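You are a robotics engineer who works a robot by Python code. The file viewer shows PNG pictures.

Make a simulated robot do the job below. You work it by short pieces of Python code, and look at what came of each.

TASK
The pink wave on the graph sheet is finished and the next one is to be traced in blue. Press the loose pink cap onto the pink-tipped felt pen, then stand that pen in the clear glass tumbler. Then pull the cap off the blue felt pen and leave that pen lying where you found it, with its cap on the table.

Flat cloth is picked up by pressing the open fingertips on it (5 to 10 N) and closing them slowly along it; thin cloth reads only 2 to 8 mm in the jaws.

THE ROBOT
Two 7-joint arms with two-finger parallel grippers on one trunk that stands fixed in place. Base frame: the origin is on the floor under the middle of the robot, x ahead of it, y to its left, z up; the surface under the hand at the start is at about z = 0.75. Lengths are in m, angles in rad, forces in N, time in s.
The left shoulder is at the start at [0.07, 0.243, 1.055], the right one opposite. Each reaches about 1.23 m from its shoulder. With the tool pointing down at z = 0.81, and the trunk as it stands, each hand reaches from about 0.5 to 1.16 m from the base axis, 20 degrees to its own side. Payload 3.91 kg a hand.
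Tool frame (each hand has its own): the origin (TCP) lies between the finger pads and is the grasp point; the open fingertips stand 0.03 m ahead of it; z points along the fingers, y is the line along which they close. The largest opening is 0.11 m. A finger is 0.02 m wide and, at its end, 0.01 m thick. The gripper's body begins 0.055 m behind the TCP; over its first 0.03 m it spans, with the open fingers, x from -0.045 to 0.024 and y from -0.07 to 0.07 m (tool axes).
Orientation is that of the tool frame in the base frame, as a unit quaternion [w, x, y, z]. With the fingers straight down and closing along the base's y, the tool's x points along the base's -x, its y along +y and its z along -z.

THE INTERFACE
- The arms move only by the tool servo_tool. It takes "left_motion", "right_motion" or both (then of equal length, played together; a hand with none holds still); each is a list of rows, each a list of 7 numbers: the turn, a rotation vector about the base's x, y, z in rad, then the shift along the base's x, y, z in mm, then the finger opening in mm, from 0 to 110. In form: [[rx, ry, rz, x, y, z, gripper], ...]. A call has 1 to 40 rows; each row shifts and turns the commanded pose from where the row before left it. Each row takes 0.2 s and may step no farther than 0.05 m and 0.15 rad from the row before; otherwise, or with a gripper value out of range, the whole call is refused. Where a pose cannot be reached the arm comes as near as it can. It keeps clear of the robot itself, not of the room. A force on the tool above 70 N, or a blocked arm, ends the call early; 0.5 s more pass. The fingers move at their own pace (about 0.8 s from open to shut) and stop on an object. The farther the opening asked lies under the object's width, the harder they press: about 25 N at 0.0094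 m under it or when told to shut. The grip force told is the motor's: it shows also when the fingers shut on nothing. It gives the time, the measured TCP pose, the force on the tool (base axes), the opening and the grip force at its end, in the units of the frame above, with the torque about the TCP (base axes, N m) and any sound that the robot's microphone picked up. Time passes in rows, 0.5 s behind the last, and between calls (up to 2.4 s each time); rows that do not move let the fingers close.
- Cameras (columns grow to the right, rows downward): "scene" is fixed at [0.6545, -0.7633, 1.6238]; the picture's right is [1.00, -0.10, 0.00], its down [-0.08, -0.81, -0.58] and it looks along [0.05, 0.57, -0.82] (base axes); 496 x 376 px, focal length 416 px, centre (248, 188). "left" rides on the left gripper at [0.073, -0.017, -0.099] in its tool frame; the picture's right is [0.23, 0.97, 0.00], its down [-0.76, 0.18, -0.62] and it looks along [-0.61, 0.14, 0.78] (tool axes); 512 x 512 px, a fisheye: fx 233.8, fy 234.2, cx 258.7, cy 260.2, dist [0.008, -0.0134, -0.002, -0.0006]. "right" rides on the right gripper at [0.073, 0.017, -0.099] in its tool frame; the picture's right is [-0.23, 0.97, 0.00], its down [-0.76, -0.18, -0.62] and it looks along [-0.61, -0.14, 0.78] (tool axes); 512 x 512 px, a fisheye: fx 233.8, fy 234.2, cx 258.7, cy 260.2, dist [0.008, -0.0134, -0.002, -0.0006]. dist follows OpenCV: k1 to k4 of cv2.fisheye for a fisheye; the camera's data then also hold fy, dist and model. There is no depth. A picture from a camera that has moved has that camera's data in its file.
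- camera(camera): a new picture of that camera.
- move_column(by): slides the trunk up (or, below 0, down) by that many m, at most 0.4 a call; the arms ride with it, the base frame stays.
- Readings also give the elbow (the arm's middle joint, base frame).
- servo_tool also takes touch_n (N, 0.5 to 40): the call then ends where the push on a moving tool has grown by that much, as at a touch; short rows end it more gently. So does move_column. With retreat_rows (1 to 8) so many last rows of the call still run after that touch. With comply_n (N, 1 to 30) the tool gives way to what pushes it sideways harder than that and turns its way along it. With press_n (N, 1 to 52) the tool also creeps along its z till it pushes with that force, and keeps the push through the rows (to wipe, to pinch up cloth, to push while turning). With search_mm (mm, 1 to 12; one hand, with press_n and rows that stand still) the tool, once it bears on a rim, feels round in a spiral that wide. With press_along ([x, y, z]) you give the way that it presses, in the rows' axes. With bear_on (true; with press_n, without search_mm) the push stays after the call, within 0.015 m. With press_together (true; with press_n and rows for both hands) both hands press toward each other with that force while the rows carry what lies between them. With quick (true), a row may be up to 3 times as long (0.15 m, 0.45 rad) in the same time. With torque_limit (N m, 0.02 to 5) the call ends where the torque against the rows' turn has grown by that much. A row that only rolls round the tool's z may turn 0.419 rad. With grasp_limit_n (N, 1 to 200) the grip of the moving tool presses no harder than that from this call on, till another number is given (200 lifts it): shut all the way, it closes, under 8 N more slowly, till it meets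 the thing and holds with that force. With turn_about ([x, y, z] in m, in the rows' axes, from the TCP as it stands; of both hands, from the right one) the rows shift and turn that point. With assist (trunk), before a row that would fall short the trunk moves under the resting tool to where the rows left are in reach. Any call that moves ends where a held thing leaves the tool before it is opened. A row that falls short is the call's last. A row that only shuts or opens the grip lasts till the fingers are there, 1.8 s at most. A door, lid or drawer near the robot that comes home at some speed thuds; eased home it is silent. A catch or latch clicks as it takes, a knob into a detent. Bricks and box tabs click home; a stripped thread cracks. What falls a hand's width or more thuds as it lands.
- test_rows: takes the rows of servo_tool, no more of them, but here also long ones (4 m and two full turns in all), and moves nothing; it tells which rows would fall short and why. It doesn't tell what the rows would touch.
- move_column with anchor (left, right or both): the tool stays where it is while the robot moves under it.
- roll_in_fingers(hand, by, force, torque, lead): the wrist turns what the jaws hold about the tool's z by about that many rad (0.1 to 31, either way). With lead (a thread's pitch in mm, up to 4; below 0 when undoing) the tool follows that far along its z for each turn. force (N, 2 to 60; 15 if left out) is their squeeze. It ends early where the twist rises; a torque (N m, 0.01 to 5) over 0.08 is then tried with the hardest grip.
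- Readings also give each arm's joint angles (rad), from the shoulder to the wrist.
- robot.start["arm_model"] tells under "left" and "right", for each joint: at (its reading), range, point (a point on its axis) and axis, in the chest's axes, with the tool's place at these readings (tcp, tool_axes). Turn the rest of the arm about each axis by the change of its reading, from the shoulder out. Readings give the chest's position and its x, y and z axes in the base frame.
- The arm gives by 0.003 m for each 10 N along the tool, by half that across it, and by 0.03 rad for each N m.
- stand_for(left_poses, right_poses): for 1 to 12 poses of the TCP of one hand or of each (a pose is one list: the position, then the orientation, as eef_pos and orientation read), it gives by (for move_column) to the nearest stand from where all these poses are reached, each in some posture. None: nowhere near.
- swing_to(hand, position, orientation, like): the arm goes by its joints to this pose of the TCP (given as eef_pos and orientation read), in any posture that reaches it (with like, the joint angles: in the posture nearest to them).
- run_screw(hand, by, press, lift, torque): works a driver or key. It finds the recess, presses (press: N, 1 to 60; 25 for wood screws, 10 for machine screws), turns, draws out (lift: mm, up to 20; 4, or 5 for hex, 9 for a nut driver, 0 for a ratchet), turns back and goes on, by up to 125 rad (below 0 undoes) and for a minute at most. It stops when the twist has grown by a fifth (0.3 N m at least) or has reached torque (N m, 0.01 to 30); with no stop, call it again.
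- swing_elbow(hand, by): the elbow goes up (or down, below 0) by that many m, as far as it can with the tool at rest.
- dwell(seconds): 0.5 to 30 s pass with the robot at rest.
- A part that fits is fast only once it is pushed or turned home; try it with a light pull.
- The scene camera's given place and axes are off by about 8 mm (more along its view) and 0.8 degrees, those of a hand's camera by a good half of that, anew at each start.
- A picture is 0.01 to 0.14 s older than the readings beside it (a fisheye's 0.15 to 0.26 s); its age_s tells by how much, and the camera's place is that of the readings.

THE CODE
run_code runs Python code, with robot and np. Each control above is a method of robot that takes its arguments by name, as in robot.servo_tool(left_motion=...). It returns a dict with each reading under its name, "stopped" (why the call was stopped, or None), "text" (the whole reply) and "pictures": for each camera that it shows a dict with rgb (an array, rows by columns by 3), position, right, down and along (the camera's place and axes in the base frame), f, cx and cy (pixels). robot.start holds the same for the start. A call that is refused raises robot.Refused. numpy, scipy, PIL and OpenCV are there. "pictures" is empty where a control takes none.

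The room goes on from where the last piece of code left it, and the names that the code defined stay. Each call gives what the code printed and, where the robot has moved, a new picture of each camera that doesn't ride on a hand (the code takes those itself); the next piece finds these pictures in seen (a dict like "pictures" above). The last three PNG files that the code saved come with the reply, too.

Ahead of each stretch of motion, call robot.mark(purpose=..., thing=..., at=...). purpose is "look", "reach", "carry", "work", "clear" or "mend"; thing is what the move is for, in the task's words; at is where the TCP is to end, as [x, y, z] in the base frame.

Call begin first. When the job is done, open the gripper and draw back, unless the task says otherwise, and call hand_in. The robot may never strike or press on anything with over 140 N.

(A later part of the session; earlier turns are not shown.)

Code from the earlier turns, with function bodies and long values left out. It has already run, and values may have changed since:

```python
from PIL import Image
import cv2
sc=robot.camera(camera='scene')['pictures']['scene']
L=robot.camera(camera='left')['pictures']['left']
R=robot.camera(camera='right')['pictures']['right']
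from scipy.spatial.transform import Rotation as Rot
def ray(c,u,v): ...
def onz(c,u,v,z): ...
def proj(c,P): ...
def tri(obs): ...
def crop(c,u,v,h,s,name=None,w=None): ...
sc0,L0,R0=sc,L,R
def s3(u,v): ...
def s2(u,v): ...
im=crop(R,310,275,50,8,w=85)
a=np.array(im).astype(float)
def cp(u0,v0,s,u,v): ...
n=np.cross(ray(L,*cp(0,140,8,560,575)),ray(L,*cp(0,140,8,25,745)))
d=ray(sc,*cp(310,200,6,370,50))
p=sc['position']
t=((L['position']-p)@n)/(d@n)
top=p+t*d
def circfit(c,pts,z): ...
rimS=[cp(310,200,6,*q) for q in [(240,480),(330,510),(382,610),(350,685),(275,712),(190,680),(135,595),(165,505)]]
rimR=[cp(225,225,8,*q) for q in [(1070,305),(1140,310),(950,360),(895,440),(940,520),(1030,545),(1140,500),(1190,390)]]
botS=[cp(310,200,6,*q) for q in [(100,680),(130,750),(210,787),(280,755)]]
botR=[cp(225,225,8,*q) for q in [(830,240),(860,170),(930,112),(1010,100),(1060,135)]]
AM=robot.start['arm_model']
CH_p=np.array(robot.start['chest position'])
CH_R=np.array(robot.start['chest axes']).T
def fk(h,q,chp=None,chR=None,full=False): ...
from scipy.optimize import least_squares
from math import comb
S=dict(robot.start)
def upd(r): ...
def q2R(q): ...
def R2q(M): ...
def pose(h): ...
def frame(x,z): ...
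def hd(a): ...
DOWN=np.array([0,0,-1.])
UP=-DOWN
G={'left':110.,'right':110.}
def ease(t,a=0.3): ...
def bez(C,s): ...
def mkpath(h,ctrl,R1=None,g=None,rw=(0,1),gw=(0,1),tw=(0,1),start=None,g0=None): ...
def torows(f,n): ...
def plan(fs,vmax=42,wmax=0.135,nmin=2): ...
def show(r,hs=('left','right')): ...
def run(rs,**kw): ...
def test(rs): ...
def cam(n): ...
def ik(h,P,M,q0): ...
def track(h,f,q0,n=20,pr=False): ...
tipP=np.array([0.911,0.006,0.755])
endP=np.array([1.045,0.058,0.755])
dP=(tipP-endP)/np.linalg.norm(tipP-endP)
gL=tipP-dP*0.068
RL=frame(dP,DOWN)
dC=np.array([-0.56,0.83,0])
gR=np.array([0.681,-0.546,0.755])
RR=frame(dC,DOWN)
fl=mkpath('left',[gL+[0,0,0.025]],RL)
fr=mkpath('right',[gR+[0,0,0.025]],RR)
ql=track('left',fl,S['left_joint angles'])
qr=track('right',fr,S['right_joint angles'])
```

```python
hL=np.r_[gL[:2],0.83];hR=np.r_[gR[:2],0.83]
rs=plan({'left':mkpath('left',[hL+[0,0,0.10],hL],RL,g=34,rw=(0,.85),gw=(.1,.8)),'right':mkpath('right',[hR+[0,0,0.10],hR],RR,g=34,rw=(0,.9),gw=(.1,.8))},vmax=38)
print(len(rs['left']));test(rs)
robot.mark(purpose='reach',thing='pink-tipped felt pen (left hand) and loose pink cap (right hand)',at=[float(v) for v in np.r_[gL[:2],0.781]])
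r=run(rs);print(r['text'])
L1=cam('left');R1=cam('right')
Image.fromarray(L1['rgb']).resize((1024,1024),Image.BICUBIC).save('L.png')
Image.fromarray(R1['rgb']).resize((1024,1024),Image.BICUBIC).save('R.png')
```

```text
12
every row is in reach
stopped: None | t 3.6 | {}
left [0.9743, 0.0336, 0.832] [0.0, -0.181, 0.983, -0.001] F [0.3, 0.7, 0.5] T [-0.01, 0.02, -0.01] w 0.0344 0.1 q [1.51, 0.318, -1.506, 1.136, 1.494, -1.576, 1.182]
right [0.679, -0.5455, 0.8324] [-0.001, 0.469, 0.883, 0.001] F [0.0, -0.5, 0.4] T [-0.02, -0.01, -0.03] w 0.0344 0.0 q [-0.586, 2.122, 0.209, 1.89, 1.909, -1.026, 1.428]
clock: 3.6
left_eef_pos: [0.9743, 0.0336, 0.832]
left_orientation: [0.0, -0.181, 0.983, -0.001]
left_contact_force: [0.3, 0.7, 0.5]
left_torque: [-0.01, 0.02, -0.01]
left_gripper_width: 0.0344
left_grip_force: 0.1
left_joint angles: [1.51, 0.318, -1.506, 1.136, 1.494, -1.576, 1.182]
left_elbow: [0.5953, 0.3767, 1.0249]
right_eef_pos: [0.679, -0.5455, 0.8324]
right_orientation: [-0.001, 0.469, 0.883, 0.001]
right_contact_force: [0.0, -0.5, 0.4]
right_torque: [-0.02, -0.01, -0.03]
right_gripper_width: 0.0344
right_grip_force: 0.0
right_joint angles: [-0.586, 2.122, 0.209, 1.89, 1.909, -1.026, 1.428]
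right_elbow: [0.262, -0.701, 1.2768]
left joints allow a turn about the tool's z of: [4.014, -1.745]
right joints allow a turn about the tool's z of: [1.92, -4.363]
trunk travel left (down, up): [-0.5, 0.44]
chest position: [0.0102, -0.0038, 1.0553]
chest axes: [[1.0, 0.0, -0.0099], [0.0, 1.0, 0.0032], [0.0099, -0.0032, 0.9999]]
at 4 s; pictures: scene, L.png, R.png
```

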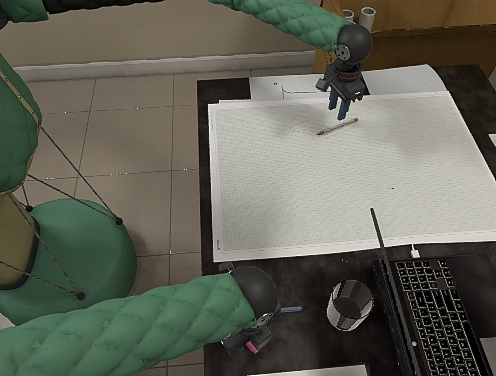

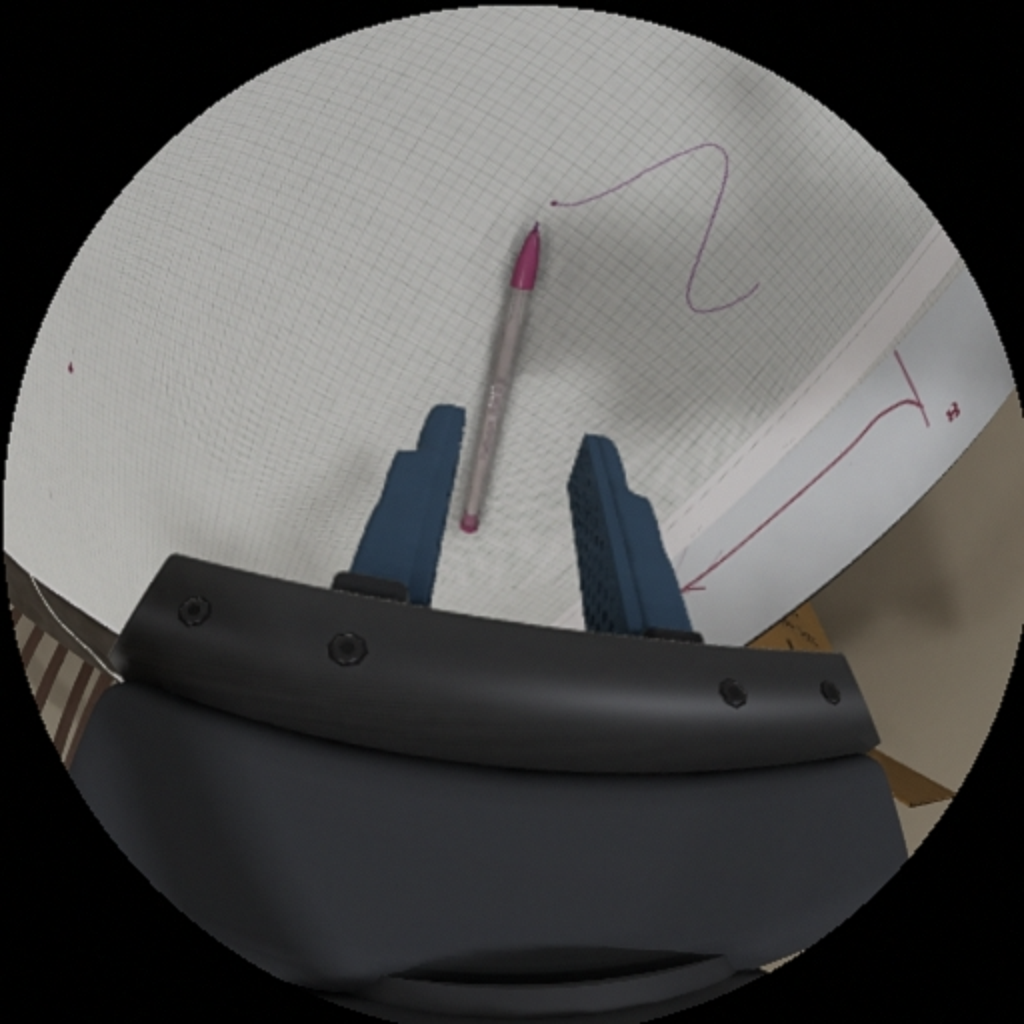

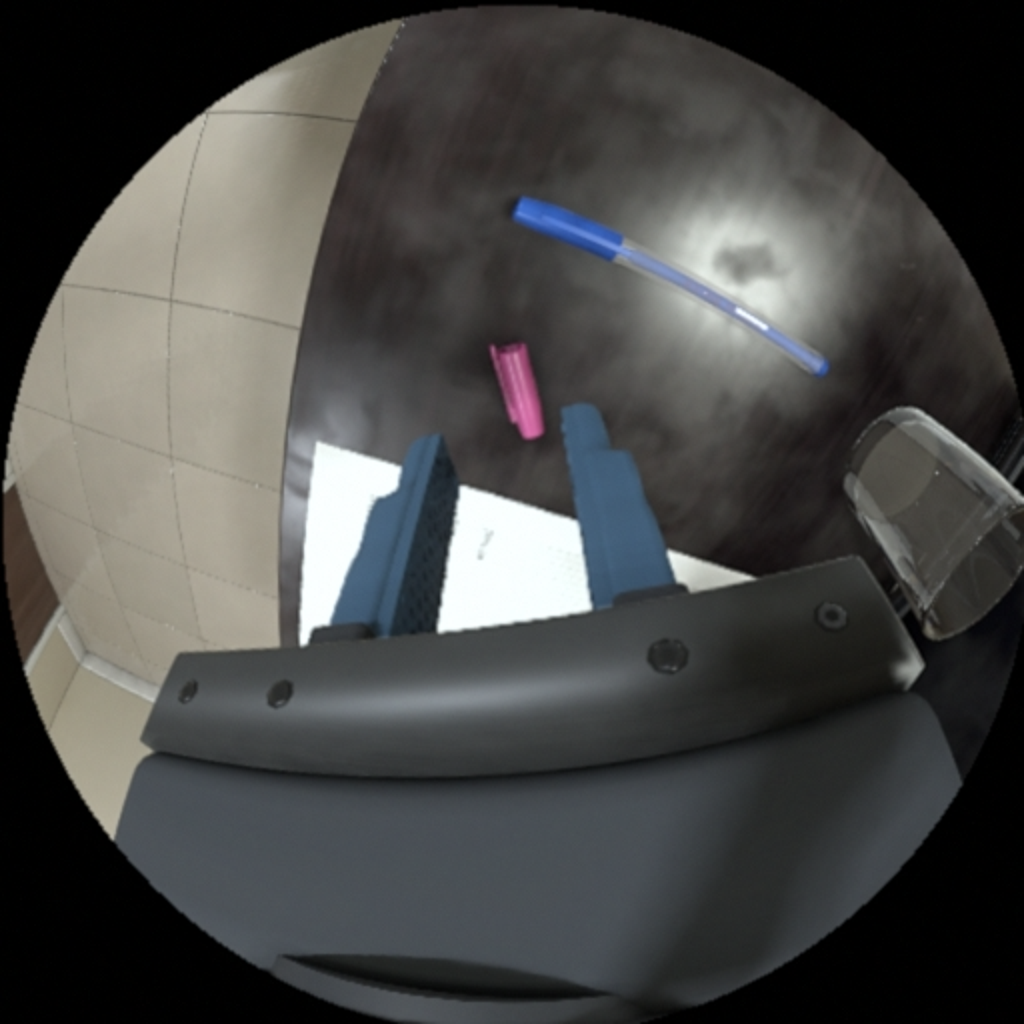

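```python
def totool(h,P,ps=None):
    p,M=ps or pose(h);return M.T@(np.array(P)-p)
def fromtool(h,P,ps=None):
    p,M=ps or pose(h);return p+M@np.array(P)
def over(c,u0,v0,w,hh,s,pts,name,gam=1):
    a=np.array(Image.fromarray(c['rgb']).crop((u0,v0,u0+w,v0+hh)).resize((w*s,hh*s),Image.BICUBIC))
    if gam!=1: a=(255*(a/255.)**gam).astype(np.uint8)
    for P in pts:
        u,v=proj(c,P);cv2.drawMarker(a,(int((u-u0+.5)*s),int((v-v0+.5)*s)),(0,255,0),cv2.MARKER_CROSS,9,1)
    Image.fromarray(a).save(name)
def fpts(h):
    w=S[h+'_gripper_width']/2
    return [fromtool(h,[x,y,z]) for x in(-.01,.01) for y in(-w,w) for z in (0.03,0.0)]
psL1=pose('left');psR1=pose('right')
over(L1,190,90,140,190,6,fpts('left'),'a.png')
over(R1,190,150,130,110,9,fpts('right'),'b.png')
over(R1,245,85,185,115,7,[],'c.png')
for nm,a,b in [('tip',s2(537,222),cp(198,183,10,394,160)),('end',s2(469,529),cp(198,183,10,510,728)),('dot',s2(554,203),cp(198,183,10,407,108))]:
    print(nm,tri([(L1,*a),(L0,*b)]),onz(L1,*a,0.755))
print('sheet corner',tri([(R1,*s2(317,442)),(R0,*s2(557,264))]))
for nm,a,b in [('blue cap end',s2(517,208),cp(290,140,10,598,100)),('cap closed',s2(533,436),cp(290,140,10,190,362)),('cap open',s2(512,347),cp(290,140,10,340,225))]:
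    print(nm,tri([(R1,*a),(R0,*b)]),onz(R1,*a,0.755))
```

```text
tip (array([0.9126, 0.0036, 0.7512]), [array([1.9639, 1.6146]), array([-0.9104, -0.2709])]) [0.9124 0.0015 0.755 ]
end (array([1.0495, 0.0564, 0.746 ]), [array([ 0.6608, -1.1937]), array([-0.1355,  0.6124])]) [1.0443 0.0535 0.755 ]
dot (array([0.9029, 0.0043, 0.7473]), [array([1.6314, 1.3635]), array([-0.7738, -0.2288])]) [0.9031 0.0023 0.755 ]
sheet corner (array([ 0.6011, -0.6007,  0.7513]), [array([0.481 , 0.4928]), array([ 0.1004, -0.3628])])
blue cap end (array([ 0.6533, -0.478 ,  0.7513]), [array([0.2788, 0.4291]), array([ 0.0769, -0.1863])]) [ 0.653  -0.4777  0.755 ]
cap closed (array([ 0.6922, -0.5626,  0.755 ]), [array([-0.4374, -0.3222]), array([-0.0222,  0.238 ])]) [ 0.6926 -0.5628  0.755 ]
cap open (array([ 0.671 , -0.5303,  0.7508]), [array([0.196 , 0.1987]), array([ 0.0019, -0.1273])]) [ 0.6704 -0.5289  0.755 ]
at 4 s; pictures: a.png, b.png, c.png
```

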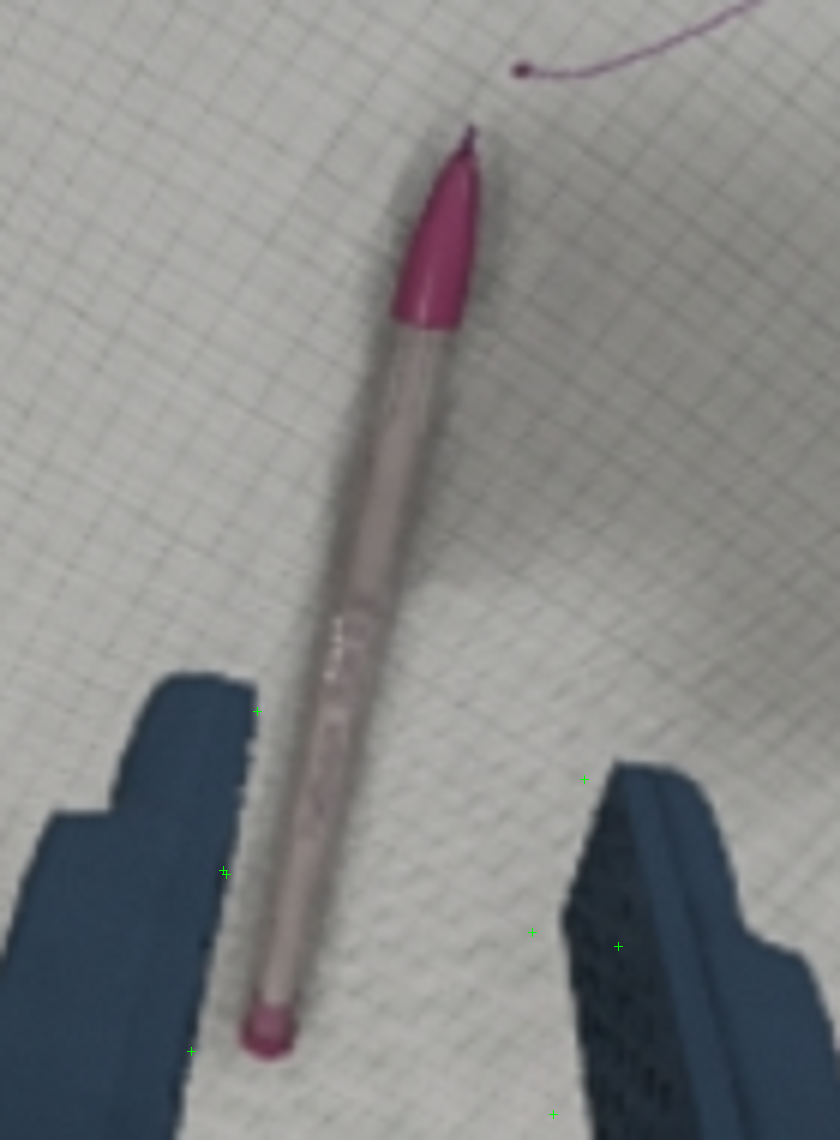

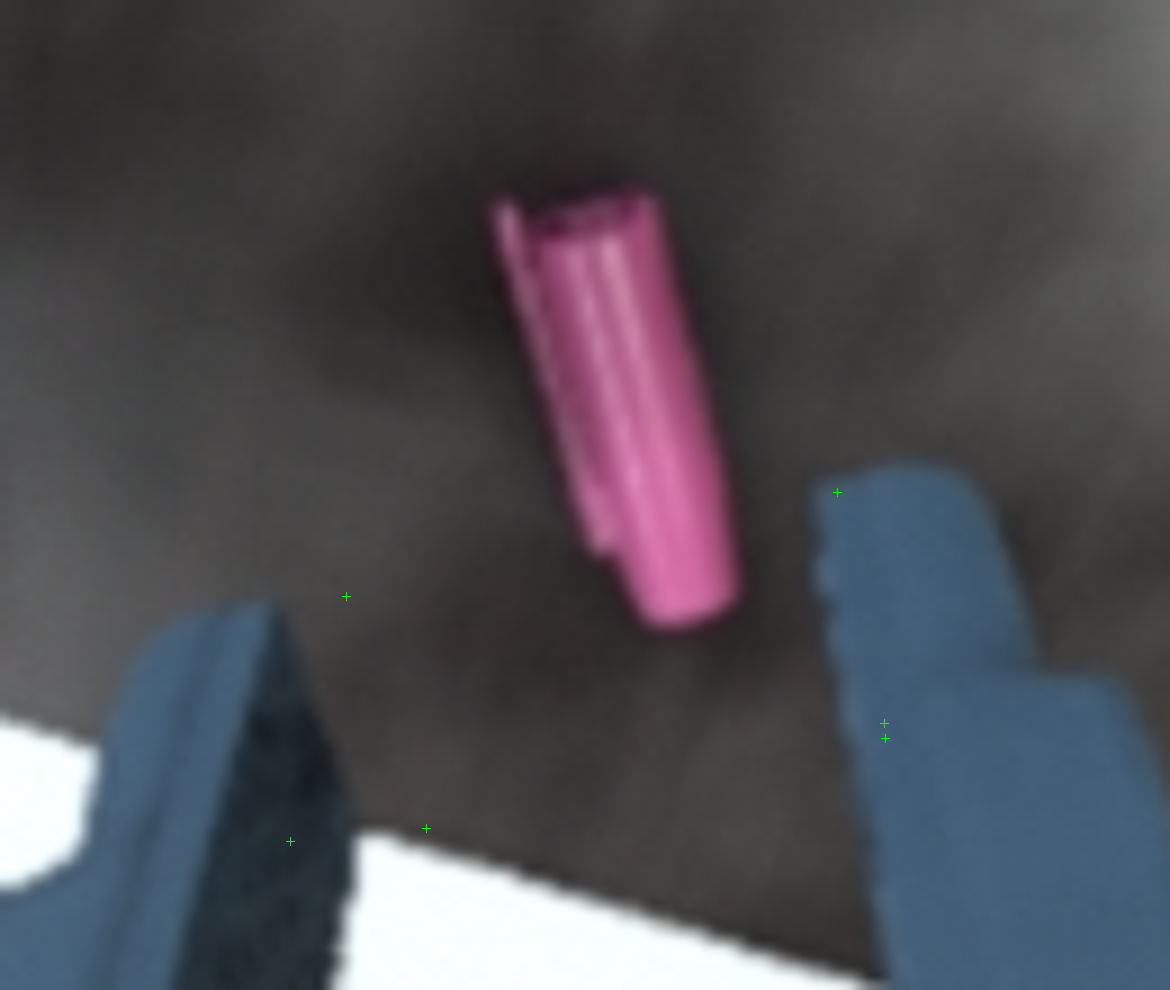

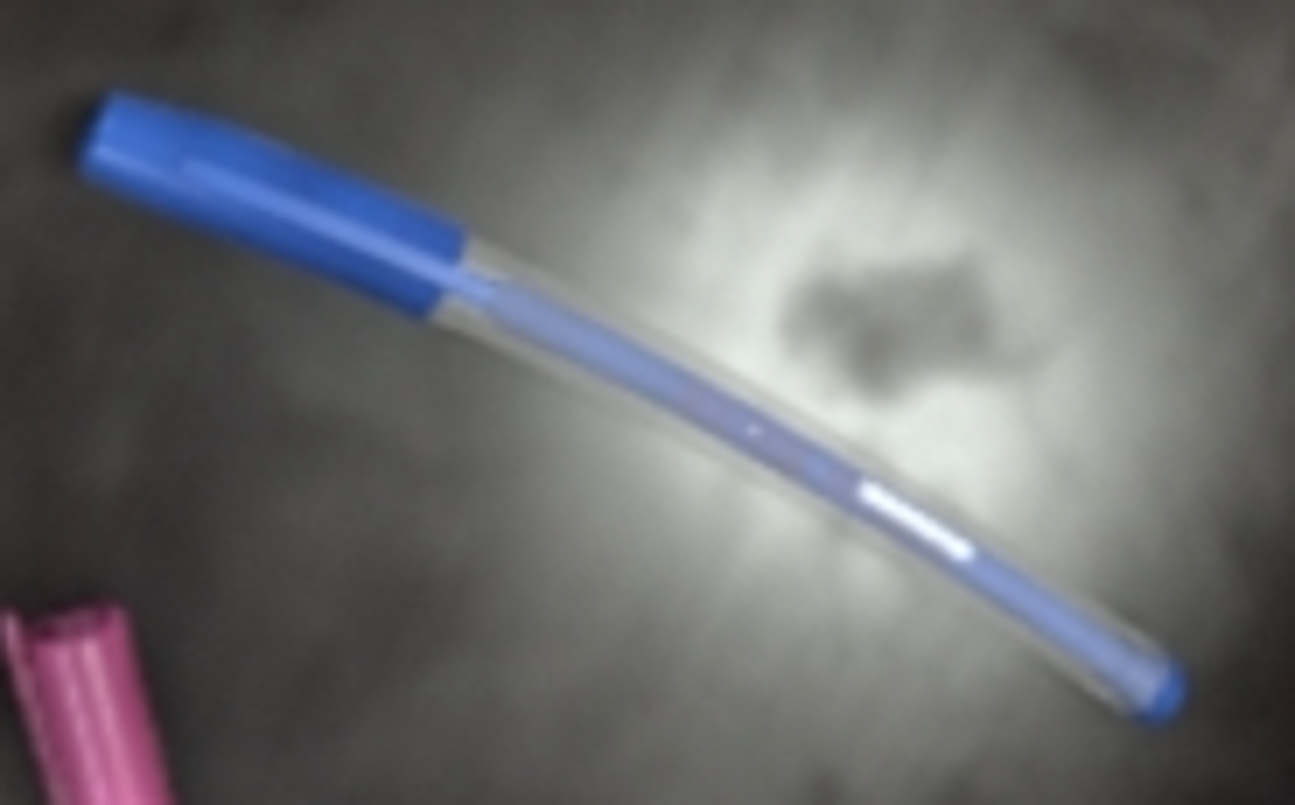

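```python
def tile(items,name,cols=2):
    ims=[]
    for c,u0,v0,w,hh,s in items:
        a=np.array(Image.fromarray(c['rgb']).crop((u0,v0,u0+w,v0+hh)).resize((w*s,hh*s),Image.BICUBIC));ims.append((255*(a/255.)**0.7).astype(np.uint8))
    rows=[np.hstack(ims[i:i+cols]) for i in range(0,len(ims),cols)]
    Image.fromarray(np.vstack(rows)).save(name)
tile([(L0,140,185,50,50,10),(L0,320,220,50,50,10),(R0,140,220,50,50,10),(R0,330,185,50,50,10)],'a.png')
tile([(L1,200,195,50,50,10),(L1,270,205,50,50,10),(R1,190,205,50,50,10),(R1,270,195,50,50,10)],'b.png')
```

```text
at 4 s; pictures: a.png, b.png
```

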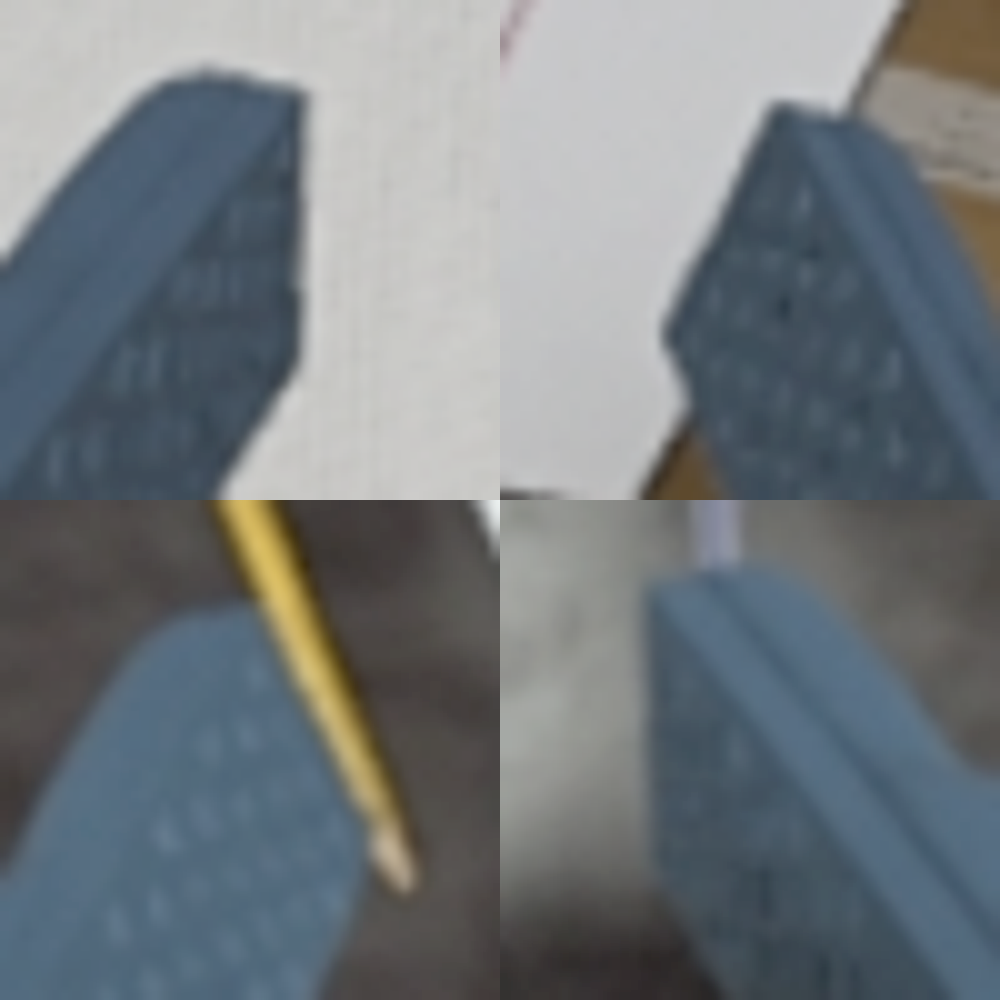

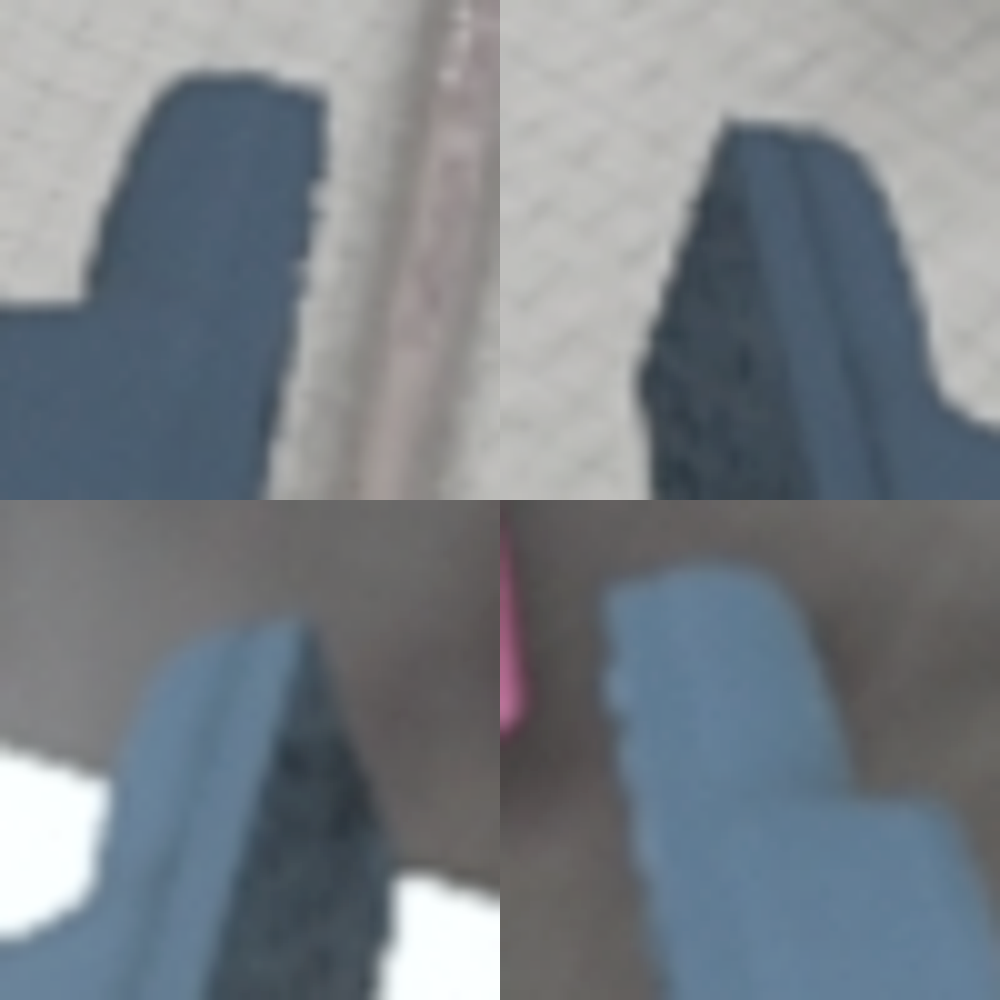

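```python
psL0=(np.array(robot.start['left_eef_pos']),q2R(robot.start['left_orientation']));psR0=(np.array(robot.start['right_eef_pos']),q2R(robot.start['right_orientation']))
def corr(c,ps,x):
    p,M=ps;c=dict(c);dR=Rot.from_rotvec(M@x[3:6]).as_matrix()
    c['position']=np.array(c['position'])+M@x[:3]
    for k in('right','down','along'): c[k]=dR@np.array(c[k])
    return c
# (hand, cam, pose, width, sx, sy, pixel)
FO=[(0,L0,psL0,.1103,1,-1,cp(140,185,10,308,92)),(0,L0,psL0,.1103,-1,-1,cp(140,185,10,298,365)),
(0,L0,psL0,.1103,1,1,cp(320,220,10,273,100)),(0,L0,psL0,.1103,-1,1,cp(320,220,10,162,337)),
(1,R0,psR0,.1099,1,-1,cp(140,220,10,256,100)),(1,R0,psR0,.1099,-1,-1,cp(140,220,10,372,345)),
(1,R0,psR0,.1099,1,1,cp(330,185,10,145,82)),(1,R0,psR0,.1099,-1,1,cp(330,185,10,152,372)),
(0,L1,psL1,.0344,1,-1,cp(200,195,10,329,92)),(0,L1,psL1,.0344,1,1,cp(270,205,10,226,118)),(0,L1,psL1,.0344,-1,1,cp(270,205,10,136,375)),
(1,R1,psR1,.0344,1,-1,cp(190,205,10,305,114)),(1,R1,psR1,.0344,-1,-1,cp(190,205,10,396,365)),(1,R1,psR1,.0344,1,1,cp(270,195,10,101,88))]
SC=[(0,-1,0,s2(194,611)),(0,-1,1,s2(348,649)),(0,1,1,s2(733,692)),(0,1,0,s2(830,692)),(1,-1,0,s2(188,691)),(1,-1,1,s2(280,693)),(1,1,1,s2(668,656)),(1,1,0,s2(831,616))]
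WP=[[(0,L1,psL1,cp(190,90,6,521,70)),(0,L0,psL0,cp(198,183,10,407,108))],[(1,R1,psR1,s2(317,442)),(1,R0,psR0,s2(557,264))],[(1,R1,psR1,cp(245,85,7,97,130)),(1,R0,psR0,cp(290,140,10,598,100))]]
def res(x):
    e=[];X=[x[:6],x[6:12]];hw,ex,zt=x[12:15]
    for h,c,ps,w,sx,sy,px in FO: e+=list((proj(corr(c,ps,X[h]),ps[0]+ps[1]@np.array([sx*hw,sy*(w/2+ex),zt]))-px)/0.5)
    for h,sy,k,px in SC:
        c,ps=[(L1,psL1),(R1,psR1)][h];q=x[15+3*k:18+3*k]*[1,sy,1];e+=list((proj(corr(c,ps,X[h]),ps[0]+ps[1]@q)-px)/0.7)
    for i,o in enumerate(WP):
        for h,c,ps,px in o: e+=list((proj(corr(c,ps,X[h]),x[21+3*i:24+3*i])-px)/1.0)
    for y in X: e+=list(y[:3]/0.0025)+list(y[3:]/0.005)
    e+=[(hw-.01)/.001,(zt-.03)/.001,(x[23]-.751)/.003,(x[26]-.7505)/.003,(x[29]-.755)/.003]
    return np.array(e)
x0=np.r_[np.zeros(12),.01,0,.03,.024,.05,-.062,.024,.025,-.062,.903,.004,.75,.601,-.6,.75,.653,-.478,.755]
s=least_squares(res,x0,x_scale=0.003);print(s.x,s.fun.round(1))
CAL={'left':s.x[:6],'right':s.x[6:12]}
def hcam(h): return corr(cam(h),pose(h),CAL[h])
L1c=corr(L1,psL1,CAL['left']);R1c=corr(R1,psR1,CAL['right'])
tipP=onz(L1c,*cp(190,90,6,473,124),.755);endP=onz(L1c,*cp(190,90,6,268,1040),.755);jP=onz(L1c,*cp(190,90,6,427,324),.755)
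print('pink',tipP,jP,endP,np.linalg.norm(tipP-endP),totool('left',tipP),totool('left',jP),totool('left',endP))
print('dia',np.linalg.norm(onz(L1c,*cp(190,90,6,392,318),.755)-onz(L1c,*cp(190,90,6,461,328),.755)))
for nm,q in [('mouthL',(528,225)),('mouthR',(660,198)),('closedL',(640,618)),('closedR',(741,595)),('clip tip',(497,203)),('clip root',(588,550))]: print(nm,totool('right',onz(R1c,*cp(190,150,9,*q),.755)),onz(R1c,*cp(190,150,9,*q),.755))
for nm,q in [('cap end',(97,130)),('mouth',(450,277)),('end',(1175,702))]: print('blue',nm,onz(R1c,*cp(245,85,7,*q),.755))
```

```text
[-0.0048  0.      0.003   0.0062 -0.003   0.0057 -0.0045  0.0021  0.0057
  0.002  -0.0026 -0.0044  0.0097  0.0008  0.0285  0.0219  0.0469 -0.0644
  0.0219  0.0257 -0.0644  0.9084  0.003   0.7499  0.6067 -0.6001  0.751
  0.657  -0.4802  0.7549] [-3.3 -0.8 -2.6  0.3 -0.2 -0.  -1.1 -0.5  1.9  0.6  2.2 -1.9 -2.4  0.8
 -1.5 -0.9  2.3  0.8  1.9  0.3  2.   0.6 -0.5 -0.4  0.1  1.7  0.6 -0.6
  1.1 -0.4  0.1 -0.4 -0.6  0.2 -0.5 -0.3 -0.5  0.1 -0.6  0.5  0.1 -0.2
  1.   0.5  0.  -0.3  0.3  0.7 -0.  -0.1 -0.2  0.2 -0.1 -0.2 -0.3  0.5
 -1.9  0.   1.2  1.2 -0.6  1.1 -1.8  0.8  2.3  0.4 -0.5 -0.9 -0.3 -1.5
 -0.4  0.2 -0. ]
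pink [0.9174 0.0022 0.755 ] [0.941  0.0116 0.755 ] [1.0466 0.052  0.755 ] 0.13846242789285712 [ 0.0643 -0.009   0.077 ] [ 0.0389 -0.0085  0.077 ] [-0.0741 -0.0084  0.077 ]
dia 0.008329652062516114
mouthL [ 0.0153 -0.0012  0.0774] [ 0.6694 -0.5333  0.755 ]
mouthR [0.0152 0.01   0.0774] [ 0.6788 -0.5271  0.755 ]
closedL [-0.0236 -0.0004  0.0773] [ 0.6918 -0.5651  0.755 ]
closedR [-0.0233  0.0091  0.0773] [ 0.6996 -0.5595  0.755 ]
clip tip [ 0.0178 -0.0032  0.0774] [ 0.6663 -0.5323  0.755 ]
clip root [-0.0158 -0.0034  0.0774] [ 0.6849 -0.5603  0.755 ]
blue cap end [ 0.6572 -0.4803  0.755 ]
blue mouth [ 0.6952 -0.4806  0.755 ]
blue end [ 0.8012 -0.4803  0.755 ]
at 4 s; pictures: none, as the robot has not moved
```

```python
def res(x):
    e=[];X=[x[:6],x[6:12]];hw,ex,zt=x[12:15];ex2,zt2,xo=x[30:33]
    for h,c,ps,w,sx,sy,px in FO:
        e_,z_=(ex,zt) if w>.1 else (ex2,zt2)
        e+=list((proj(corr(c,ps,X[h]),ps[0]+ps[1]@np.array([sx*hw+xo,sy*(w/2+e_),z_]))-px)/0.5)
    for h,sy,k,px in SC:
        c,ps=[(L1,psL1),(R1,psR1)][h];q=x[15+3*k:18+3*k]*[1,sy,1];e+=list((proj(corr(c,ps,X[h]),ps[0]+ps[1]@q)-px)/0.7)
    for i,o in enumerate(WP):
        for h,c,ps,px in o: e+=list((proj(corr(c,ps,X[h]),x[21+3*i:24+3*i])-px)/1.0)
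    for y in X: e+=list(y[:3]/0.0025)+list(y[3:]/0.005)
    e+=[(hw-.01)/.001,(zt-.03)/.001,(x[23]-.751)/.003,(x[26]-.7505)/.003,(x[29]-.755)/.003,xo/0.0005]
    return np.array(e)
s=least_squares(res,np.r_[x0,0,.03,0],x_scale=0.003);print(s.x,s.fun.round(1))
CAL={'left':s.x[:6],'right':s.x[6:12]}
L1c=corr(L1,psL1,CAL['left']);R1c=corr(R1,psR1,CAL['right'])
tipP=onz(L1c,*cp(190,90,6,473,124),.755);endP=onz(L1c,*cp(190,90,6,268,1040),.755);jP=onz(L1c,*cp(190,90,6,427,324),.755)
print('pink',tipP,jP,endP,np.linalg.norm(tipP-endP),totool('left',tipP),totool('left',jP),totool('left',endP))
for nm,q in [('mouthL',(528,225)),('mouthR',(660,198)),('closedL',(640,618)),('closedR',(741,595)),('clip tip',(497,203)),('clip root',(588,550))]: print(nm,totool('right',onz(R1c,*cp(190,150,9,*q),.755)),onz(R1c,*cp(190,150,9,*q),.755))
for nm,q in [('cap end',(97,130)),('mouth',(450,277)),('end',(1175,702))]: print('blue',nm,onz(R1c,*cp(245,85,7,*q),.755))
```

```text
[-0.0009 -0.0009 -0.0022  0.0061 -0.0026  0.0056 -0.0006  0.0032  0.0007
  0.002  -0.0026 -0.0041  0.0102  0.004   0.0302  0.0232  0.0496 -0.0678
  0.0232  0.0272 -0.0678  0.905   0.0011  0.7508  0.604  -0.5993  0.7515
  0.6557 -0.4765  0.7539  0.0017  0.0307  0.    ] [-3.5 -0.5 -2.7  0.5  0.2  0.5 -0.6 -0.1  1.4  1.1  1.7 -1.5 -2.   1.
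 -1.1 -0.9  2.7  0.5  1.5 -0.1  1.6  0.1 -0.1 -0.9  0.5  1.1  0.1 -0.9
  1.  -0.4  0.1 -0.4 -0.6  0.2 -0.4 -0.3 -0.4  0.2 -0.5  0.5  0.  -0.2
  1.   0.5  0.1 -0.  -0.1  0.1 -0.1 -0.3 -0.4  0.5 -0.3 -0.2  0.   0.9
 -0.4 -0.4 -0.9  1.2 -0.5  1.1 -0.2  1.3  0.3  0.4 -0.5 -0.8  0.2  0.2
 -0.1  0.3 -0.4  0.1]
pink [0.9141 0.0001 0.755 ] [0.9383 0.0099 0.755 ] [1.0471 0.0514 0.755 ] 0.14256213304634463 [ 0.0682 -0.0096  0.077 ] [ 0.042  -0.0092  0.077 ] [-0.0744 -0.0091  0.077 ]
mouthL [ 0.0176 -0.0007  0.0774] [ 0.6685 -0.5311  0.755 ]
mouthR [0.0175 0.0109 0.0775] [ 0.6782 -0.5247  0.755 ]
closedL [-0.0225  0.0001  0.0773] [ 0.6916 -0.5639  0.755 ]
closedR [-0.0222  0.0099  0.0773] [ 0.6996 -0.5581  0.755 ]
clip tip [ 0.0202 -0.0028  0.0775] [ 0.6653 -0.5301  0.755 ]
clip root [-0.0144 -0.003   0.0774] [ 0.6845 -0.5589  0.755 ]
blue cap end [ 0.656  -0.4766  0.755 ]
blue mouth [ 0.6951 -0.4768  0.755 ]
blue end [ 0.8043 -0.4765  0.755 ]
at 4 s; pictures: none, as the robot has not moved
```

```python
tL=fromtool('left',[0.001,-0.009,0]);tR=fromtool('right',[-0.003,0.004,0])
tL[2]=tR[2]=0.788
dP=(tipP-endP)/np.linalg.norm(tipP-endP);RL=frame(dP,DOWN);RR=frame(pose('right')[1][:,0],DOWN)
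rs=plan({'left':mkpath('left',[tL+[0,0,0.025],tL],RL,g=28),'right':mkpath('right',[tR+[0,0,0.025],tR],RR,g=28)},vmax=18)
robot.mark(purpose='reach',thing='pink-tipped felt pen (left hand) and loose pink cap (right hand)',at=[float(tL[0]),float(tL[1]),0.781])
r=run(rs)
rows=[[0,0,0,0,0,-1.5,28]]*8
r=run({'left':rows,'right':rows},touch_n=2.5);print(r['text'][:300])
L2=hcam('left');R2=hcam('right');psL2=pose('left');psR2=pose('right')
over(L2,190,70,140,230,5,fpts('left'),'a.png')
over(R2,190,170,130,110,8,fpts('right'),'b.png')
```

```text
stopped: None | t 5.3 | {}
left [0.9756, 0.0251, 0.7872] [0.002, -0.184, 0.983, 0.0] F [-0.8, 0.7, -0.2] T [0.0, -0.01, 0.0] w 0.0284 0.1 q [1.464, 0.297, -1.511, 1.112, 1.457, -1.539, 1.187]
right [0.6852, -0.545, 0.7891] [0.002, 0.469, 0.883, -0.002] F [0.6, -0.2, -0.2] T [-0.02, 0.0, 0.02] w 0.0285 0.2 q [-0.682, 2.138, 0.225, 1.871, 1.88, -0.955, 1.443]
stopped: stopped in row 7 (left hand): the force on the tool changed by as much as was asked; the commanded pose now lies on the row's line, as far along as the tool got | t 7.1 | {}
left [0.9768, 0.0253, 0.782] [0.002, -0.184, 0.983, 0.001] F [0.2, -0.5, -0.1] T [0.0, -0.03, 0.0] w 0.0284 0.1 q [1.457, 0.295, -1.51, 1.11, 1.452, -1.538, 1.185]
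right [0.6845, -0.5441, 0.7806] [0.002, 0.469, 0.883, -0.002] F [0.4, -0.3, 0.2] T [-0.01, -0.03, 0.0] w 0.0285 0.0 q [-0.696, 2.14, 0.227, 1.869, 1.873, -0.942, 1.449]
clock: 7.1
left_eef_pos: [0.9768, 0.0253, 0.782]
left_orientation: [0.002, -0.184, 0.983, 0.001]
left_contact_force: [0.2, -0.5, -0.1]
left_torque: [0.0, -0.03, 0.0]
left_gripper_width: 0.0284
left_grip_force: 0.1
left_joint angles: [1.457, 0.295, -1.51, 1.11, 1.452, -1.538, 1.185]
left_elbow: [0.59
at 7 s; pictures: scene, a.png, b.png
```

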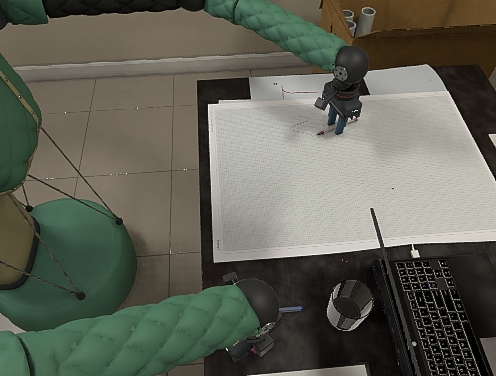

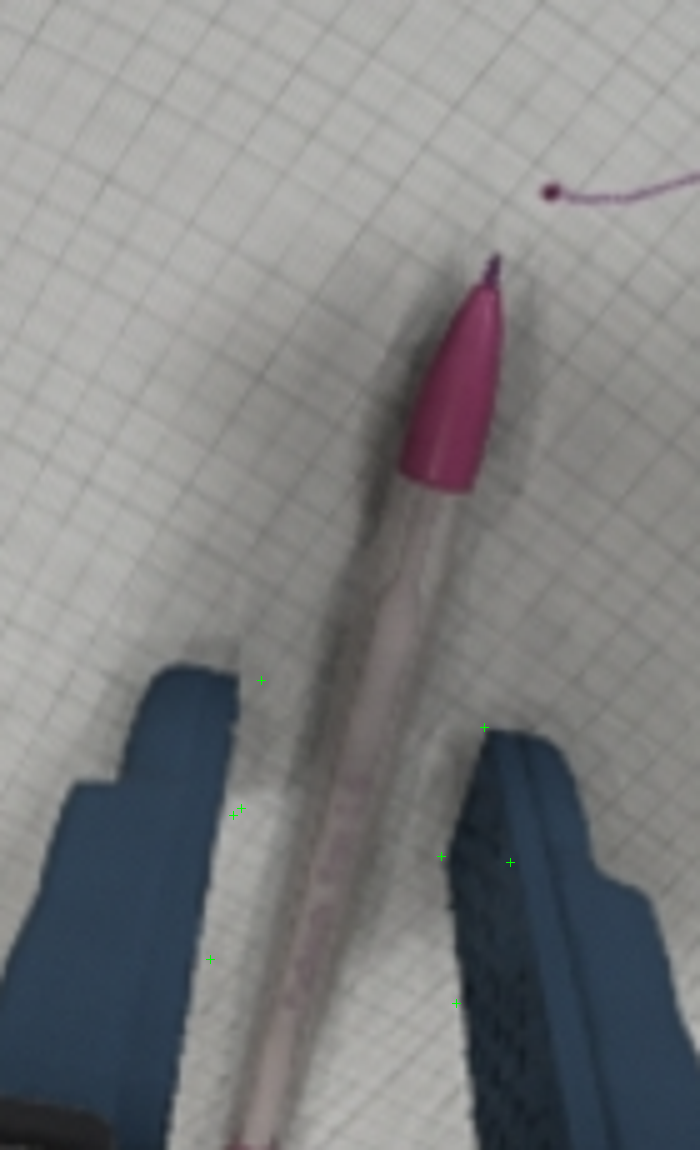

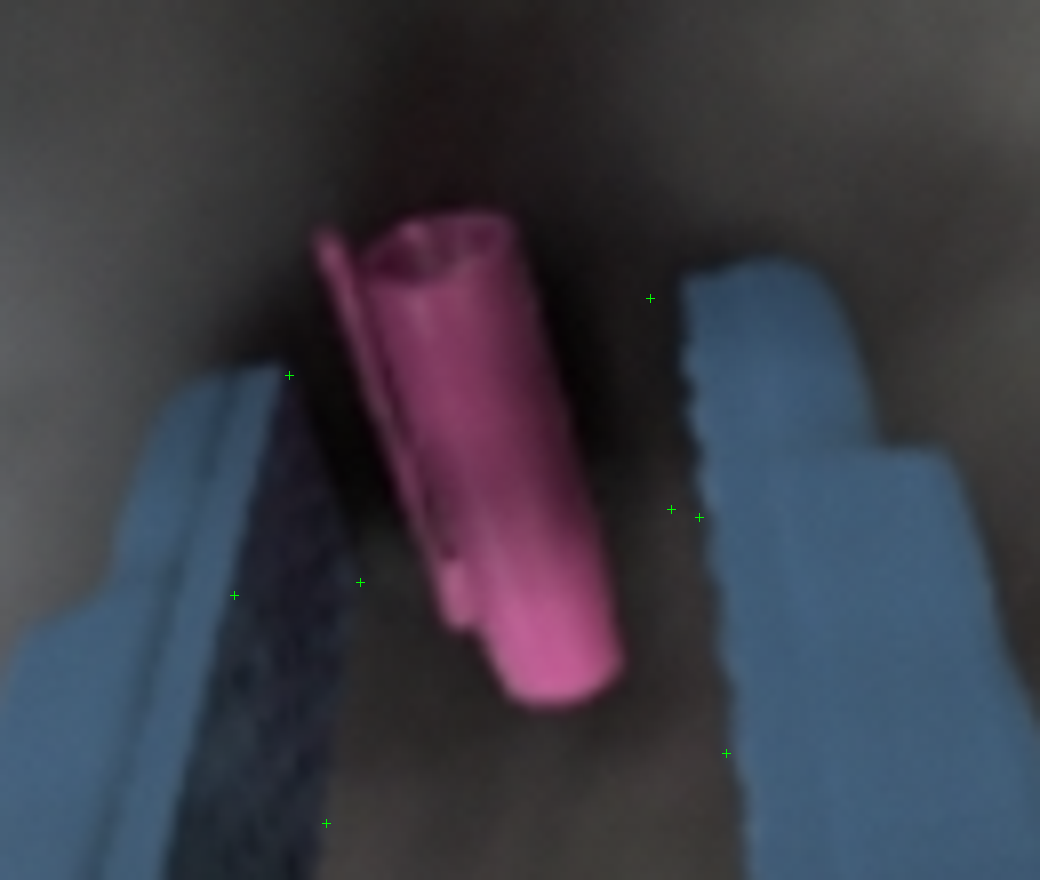

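```python
robot.mark(purpose='reach',thing='pink-tipped felt pen (left hand) and loose pink cap (right hand)',at=[0.977,0.025,0.782])
rows=[[0,0,0,0,0,0,g] for g in (19,12,6,0,0)]
r=run({'left':rows,'right':rows})
L3=hcam('left');R3=hcam('right');psL3=pose('left');psR3=pose('right')
over(L3,190,70,140,230,5,fpts('left'),'a.png')
over(R3,190,170,130,110,8,fpts('right'),'b.png')
```

```text
stopped: None | t 9.0 | {}
left [0.9766, 0.0255, 0.7822] [0.0, -0.185, 0.983, 0.003] F [0.1, 0.0, 0.1] T [-0.01, -0.01, -0.05] w 0.0082 24.6 q [1.459, 0.293, -1.511, 1.107, 1.452, -1.543, 1.185]
right [0.6857, -0.5441, 0.781] [-0.002, 0.469, 0.883, 0.0] F [0.0, 0.7, 0.0] T [-0.03, -0.02, 0.0] w 0.0118 15.4 q [-0.698, 2.138, 0.229, 1.866, 1.881, -0.948, 1.44]
at 9 s; pictures: scene, a.png, b.png
```

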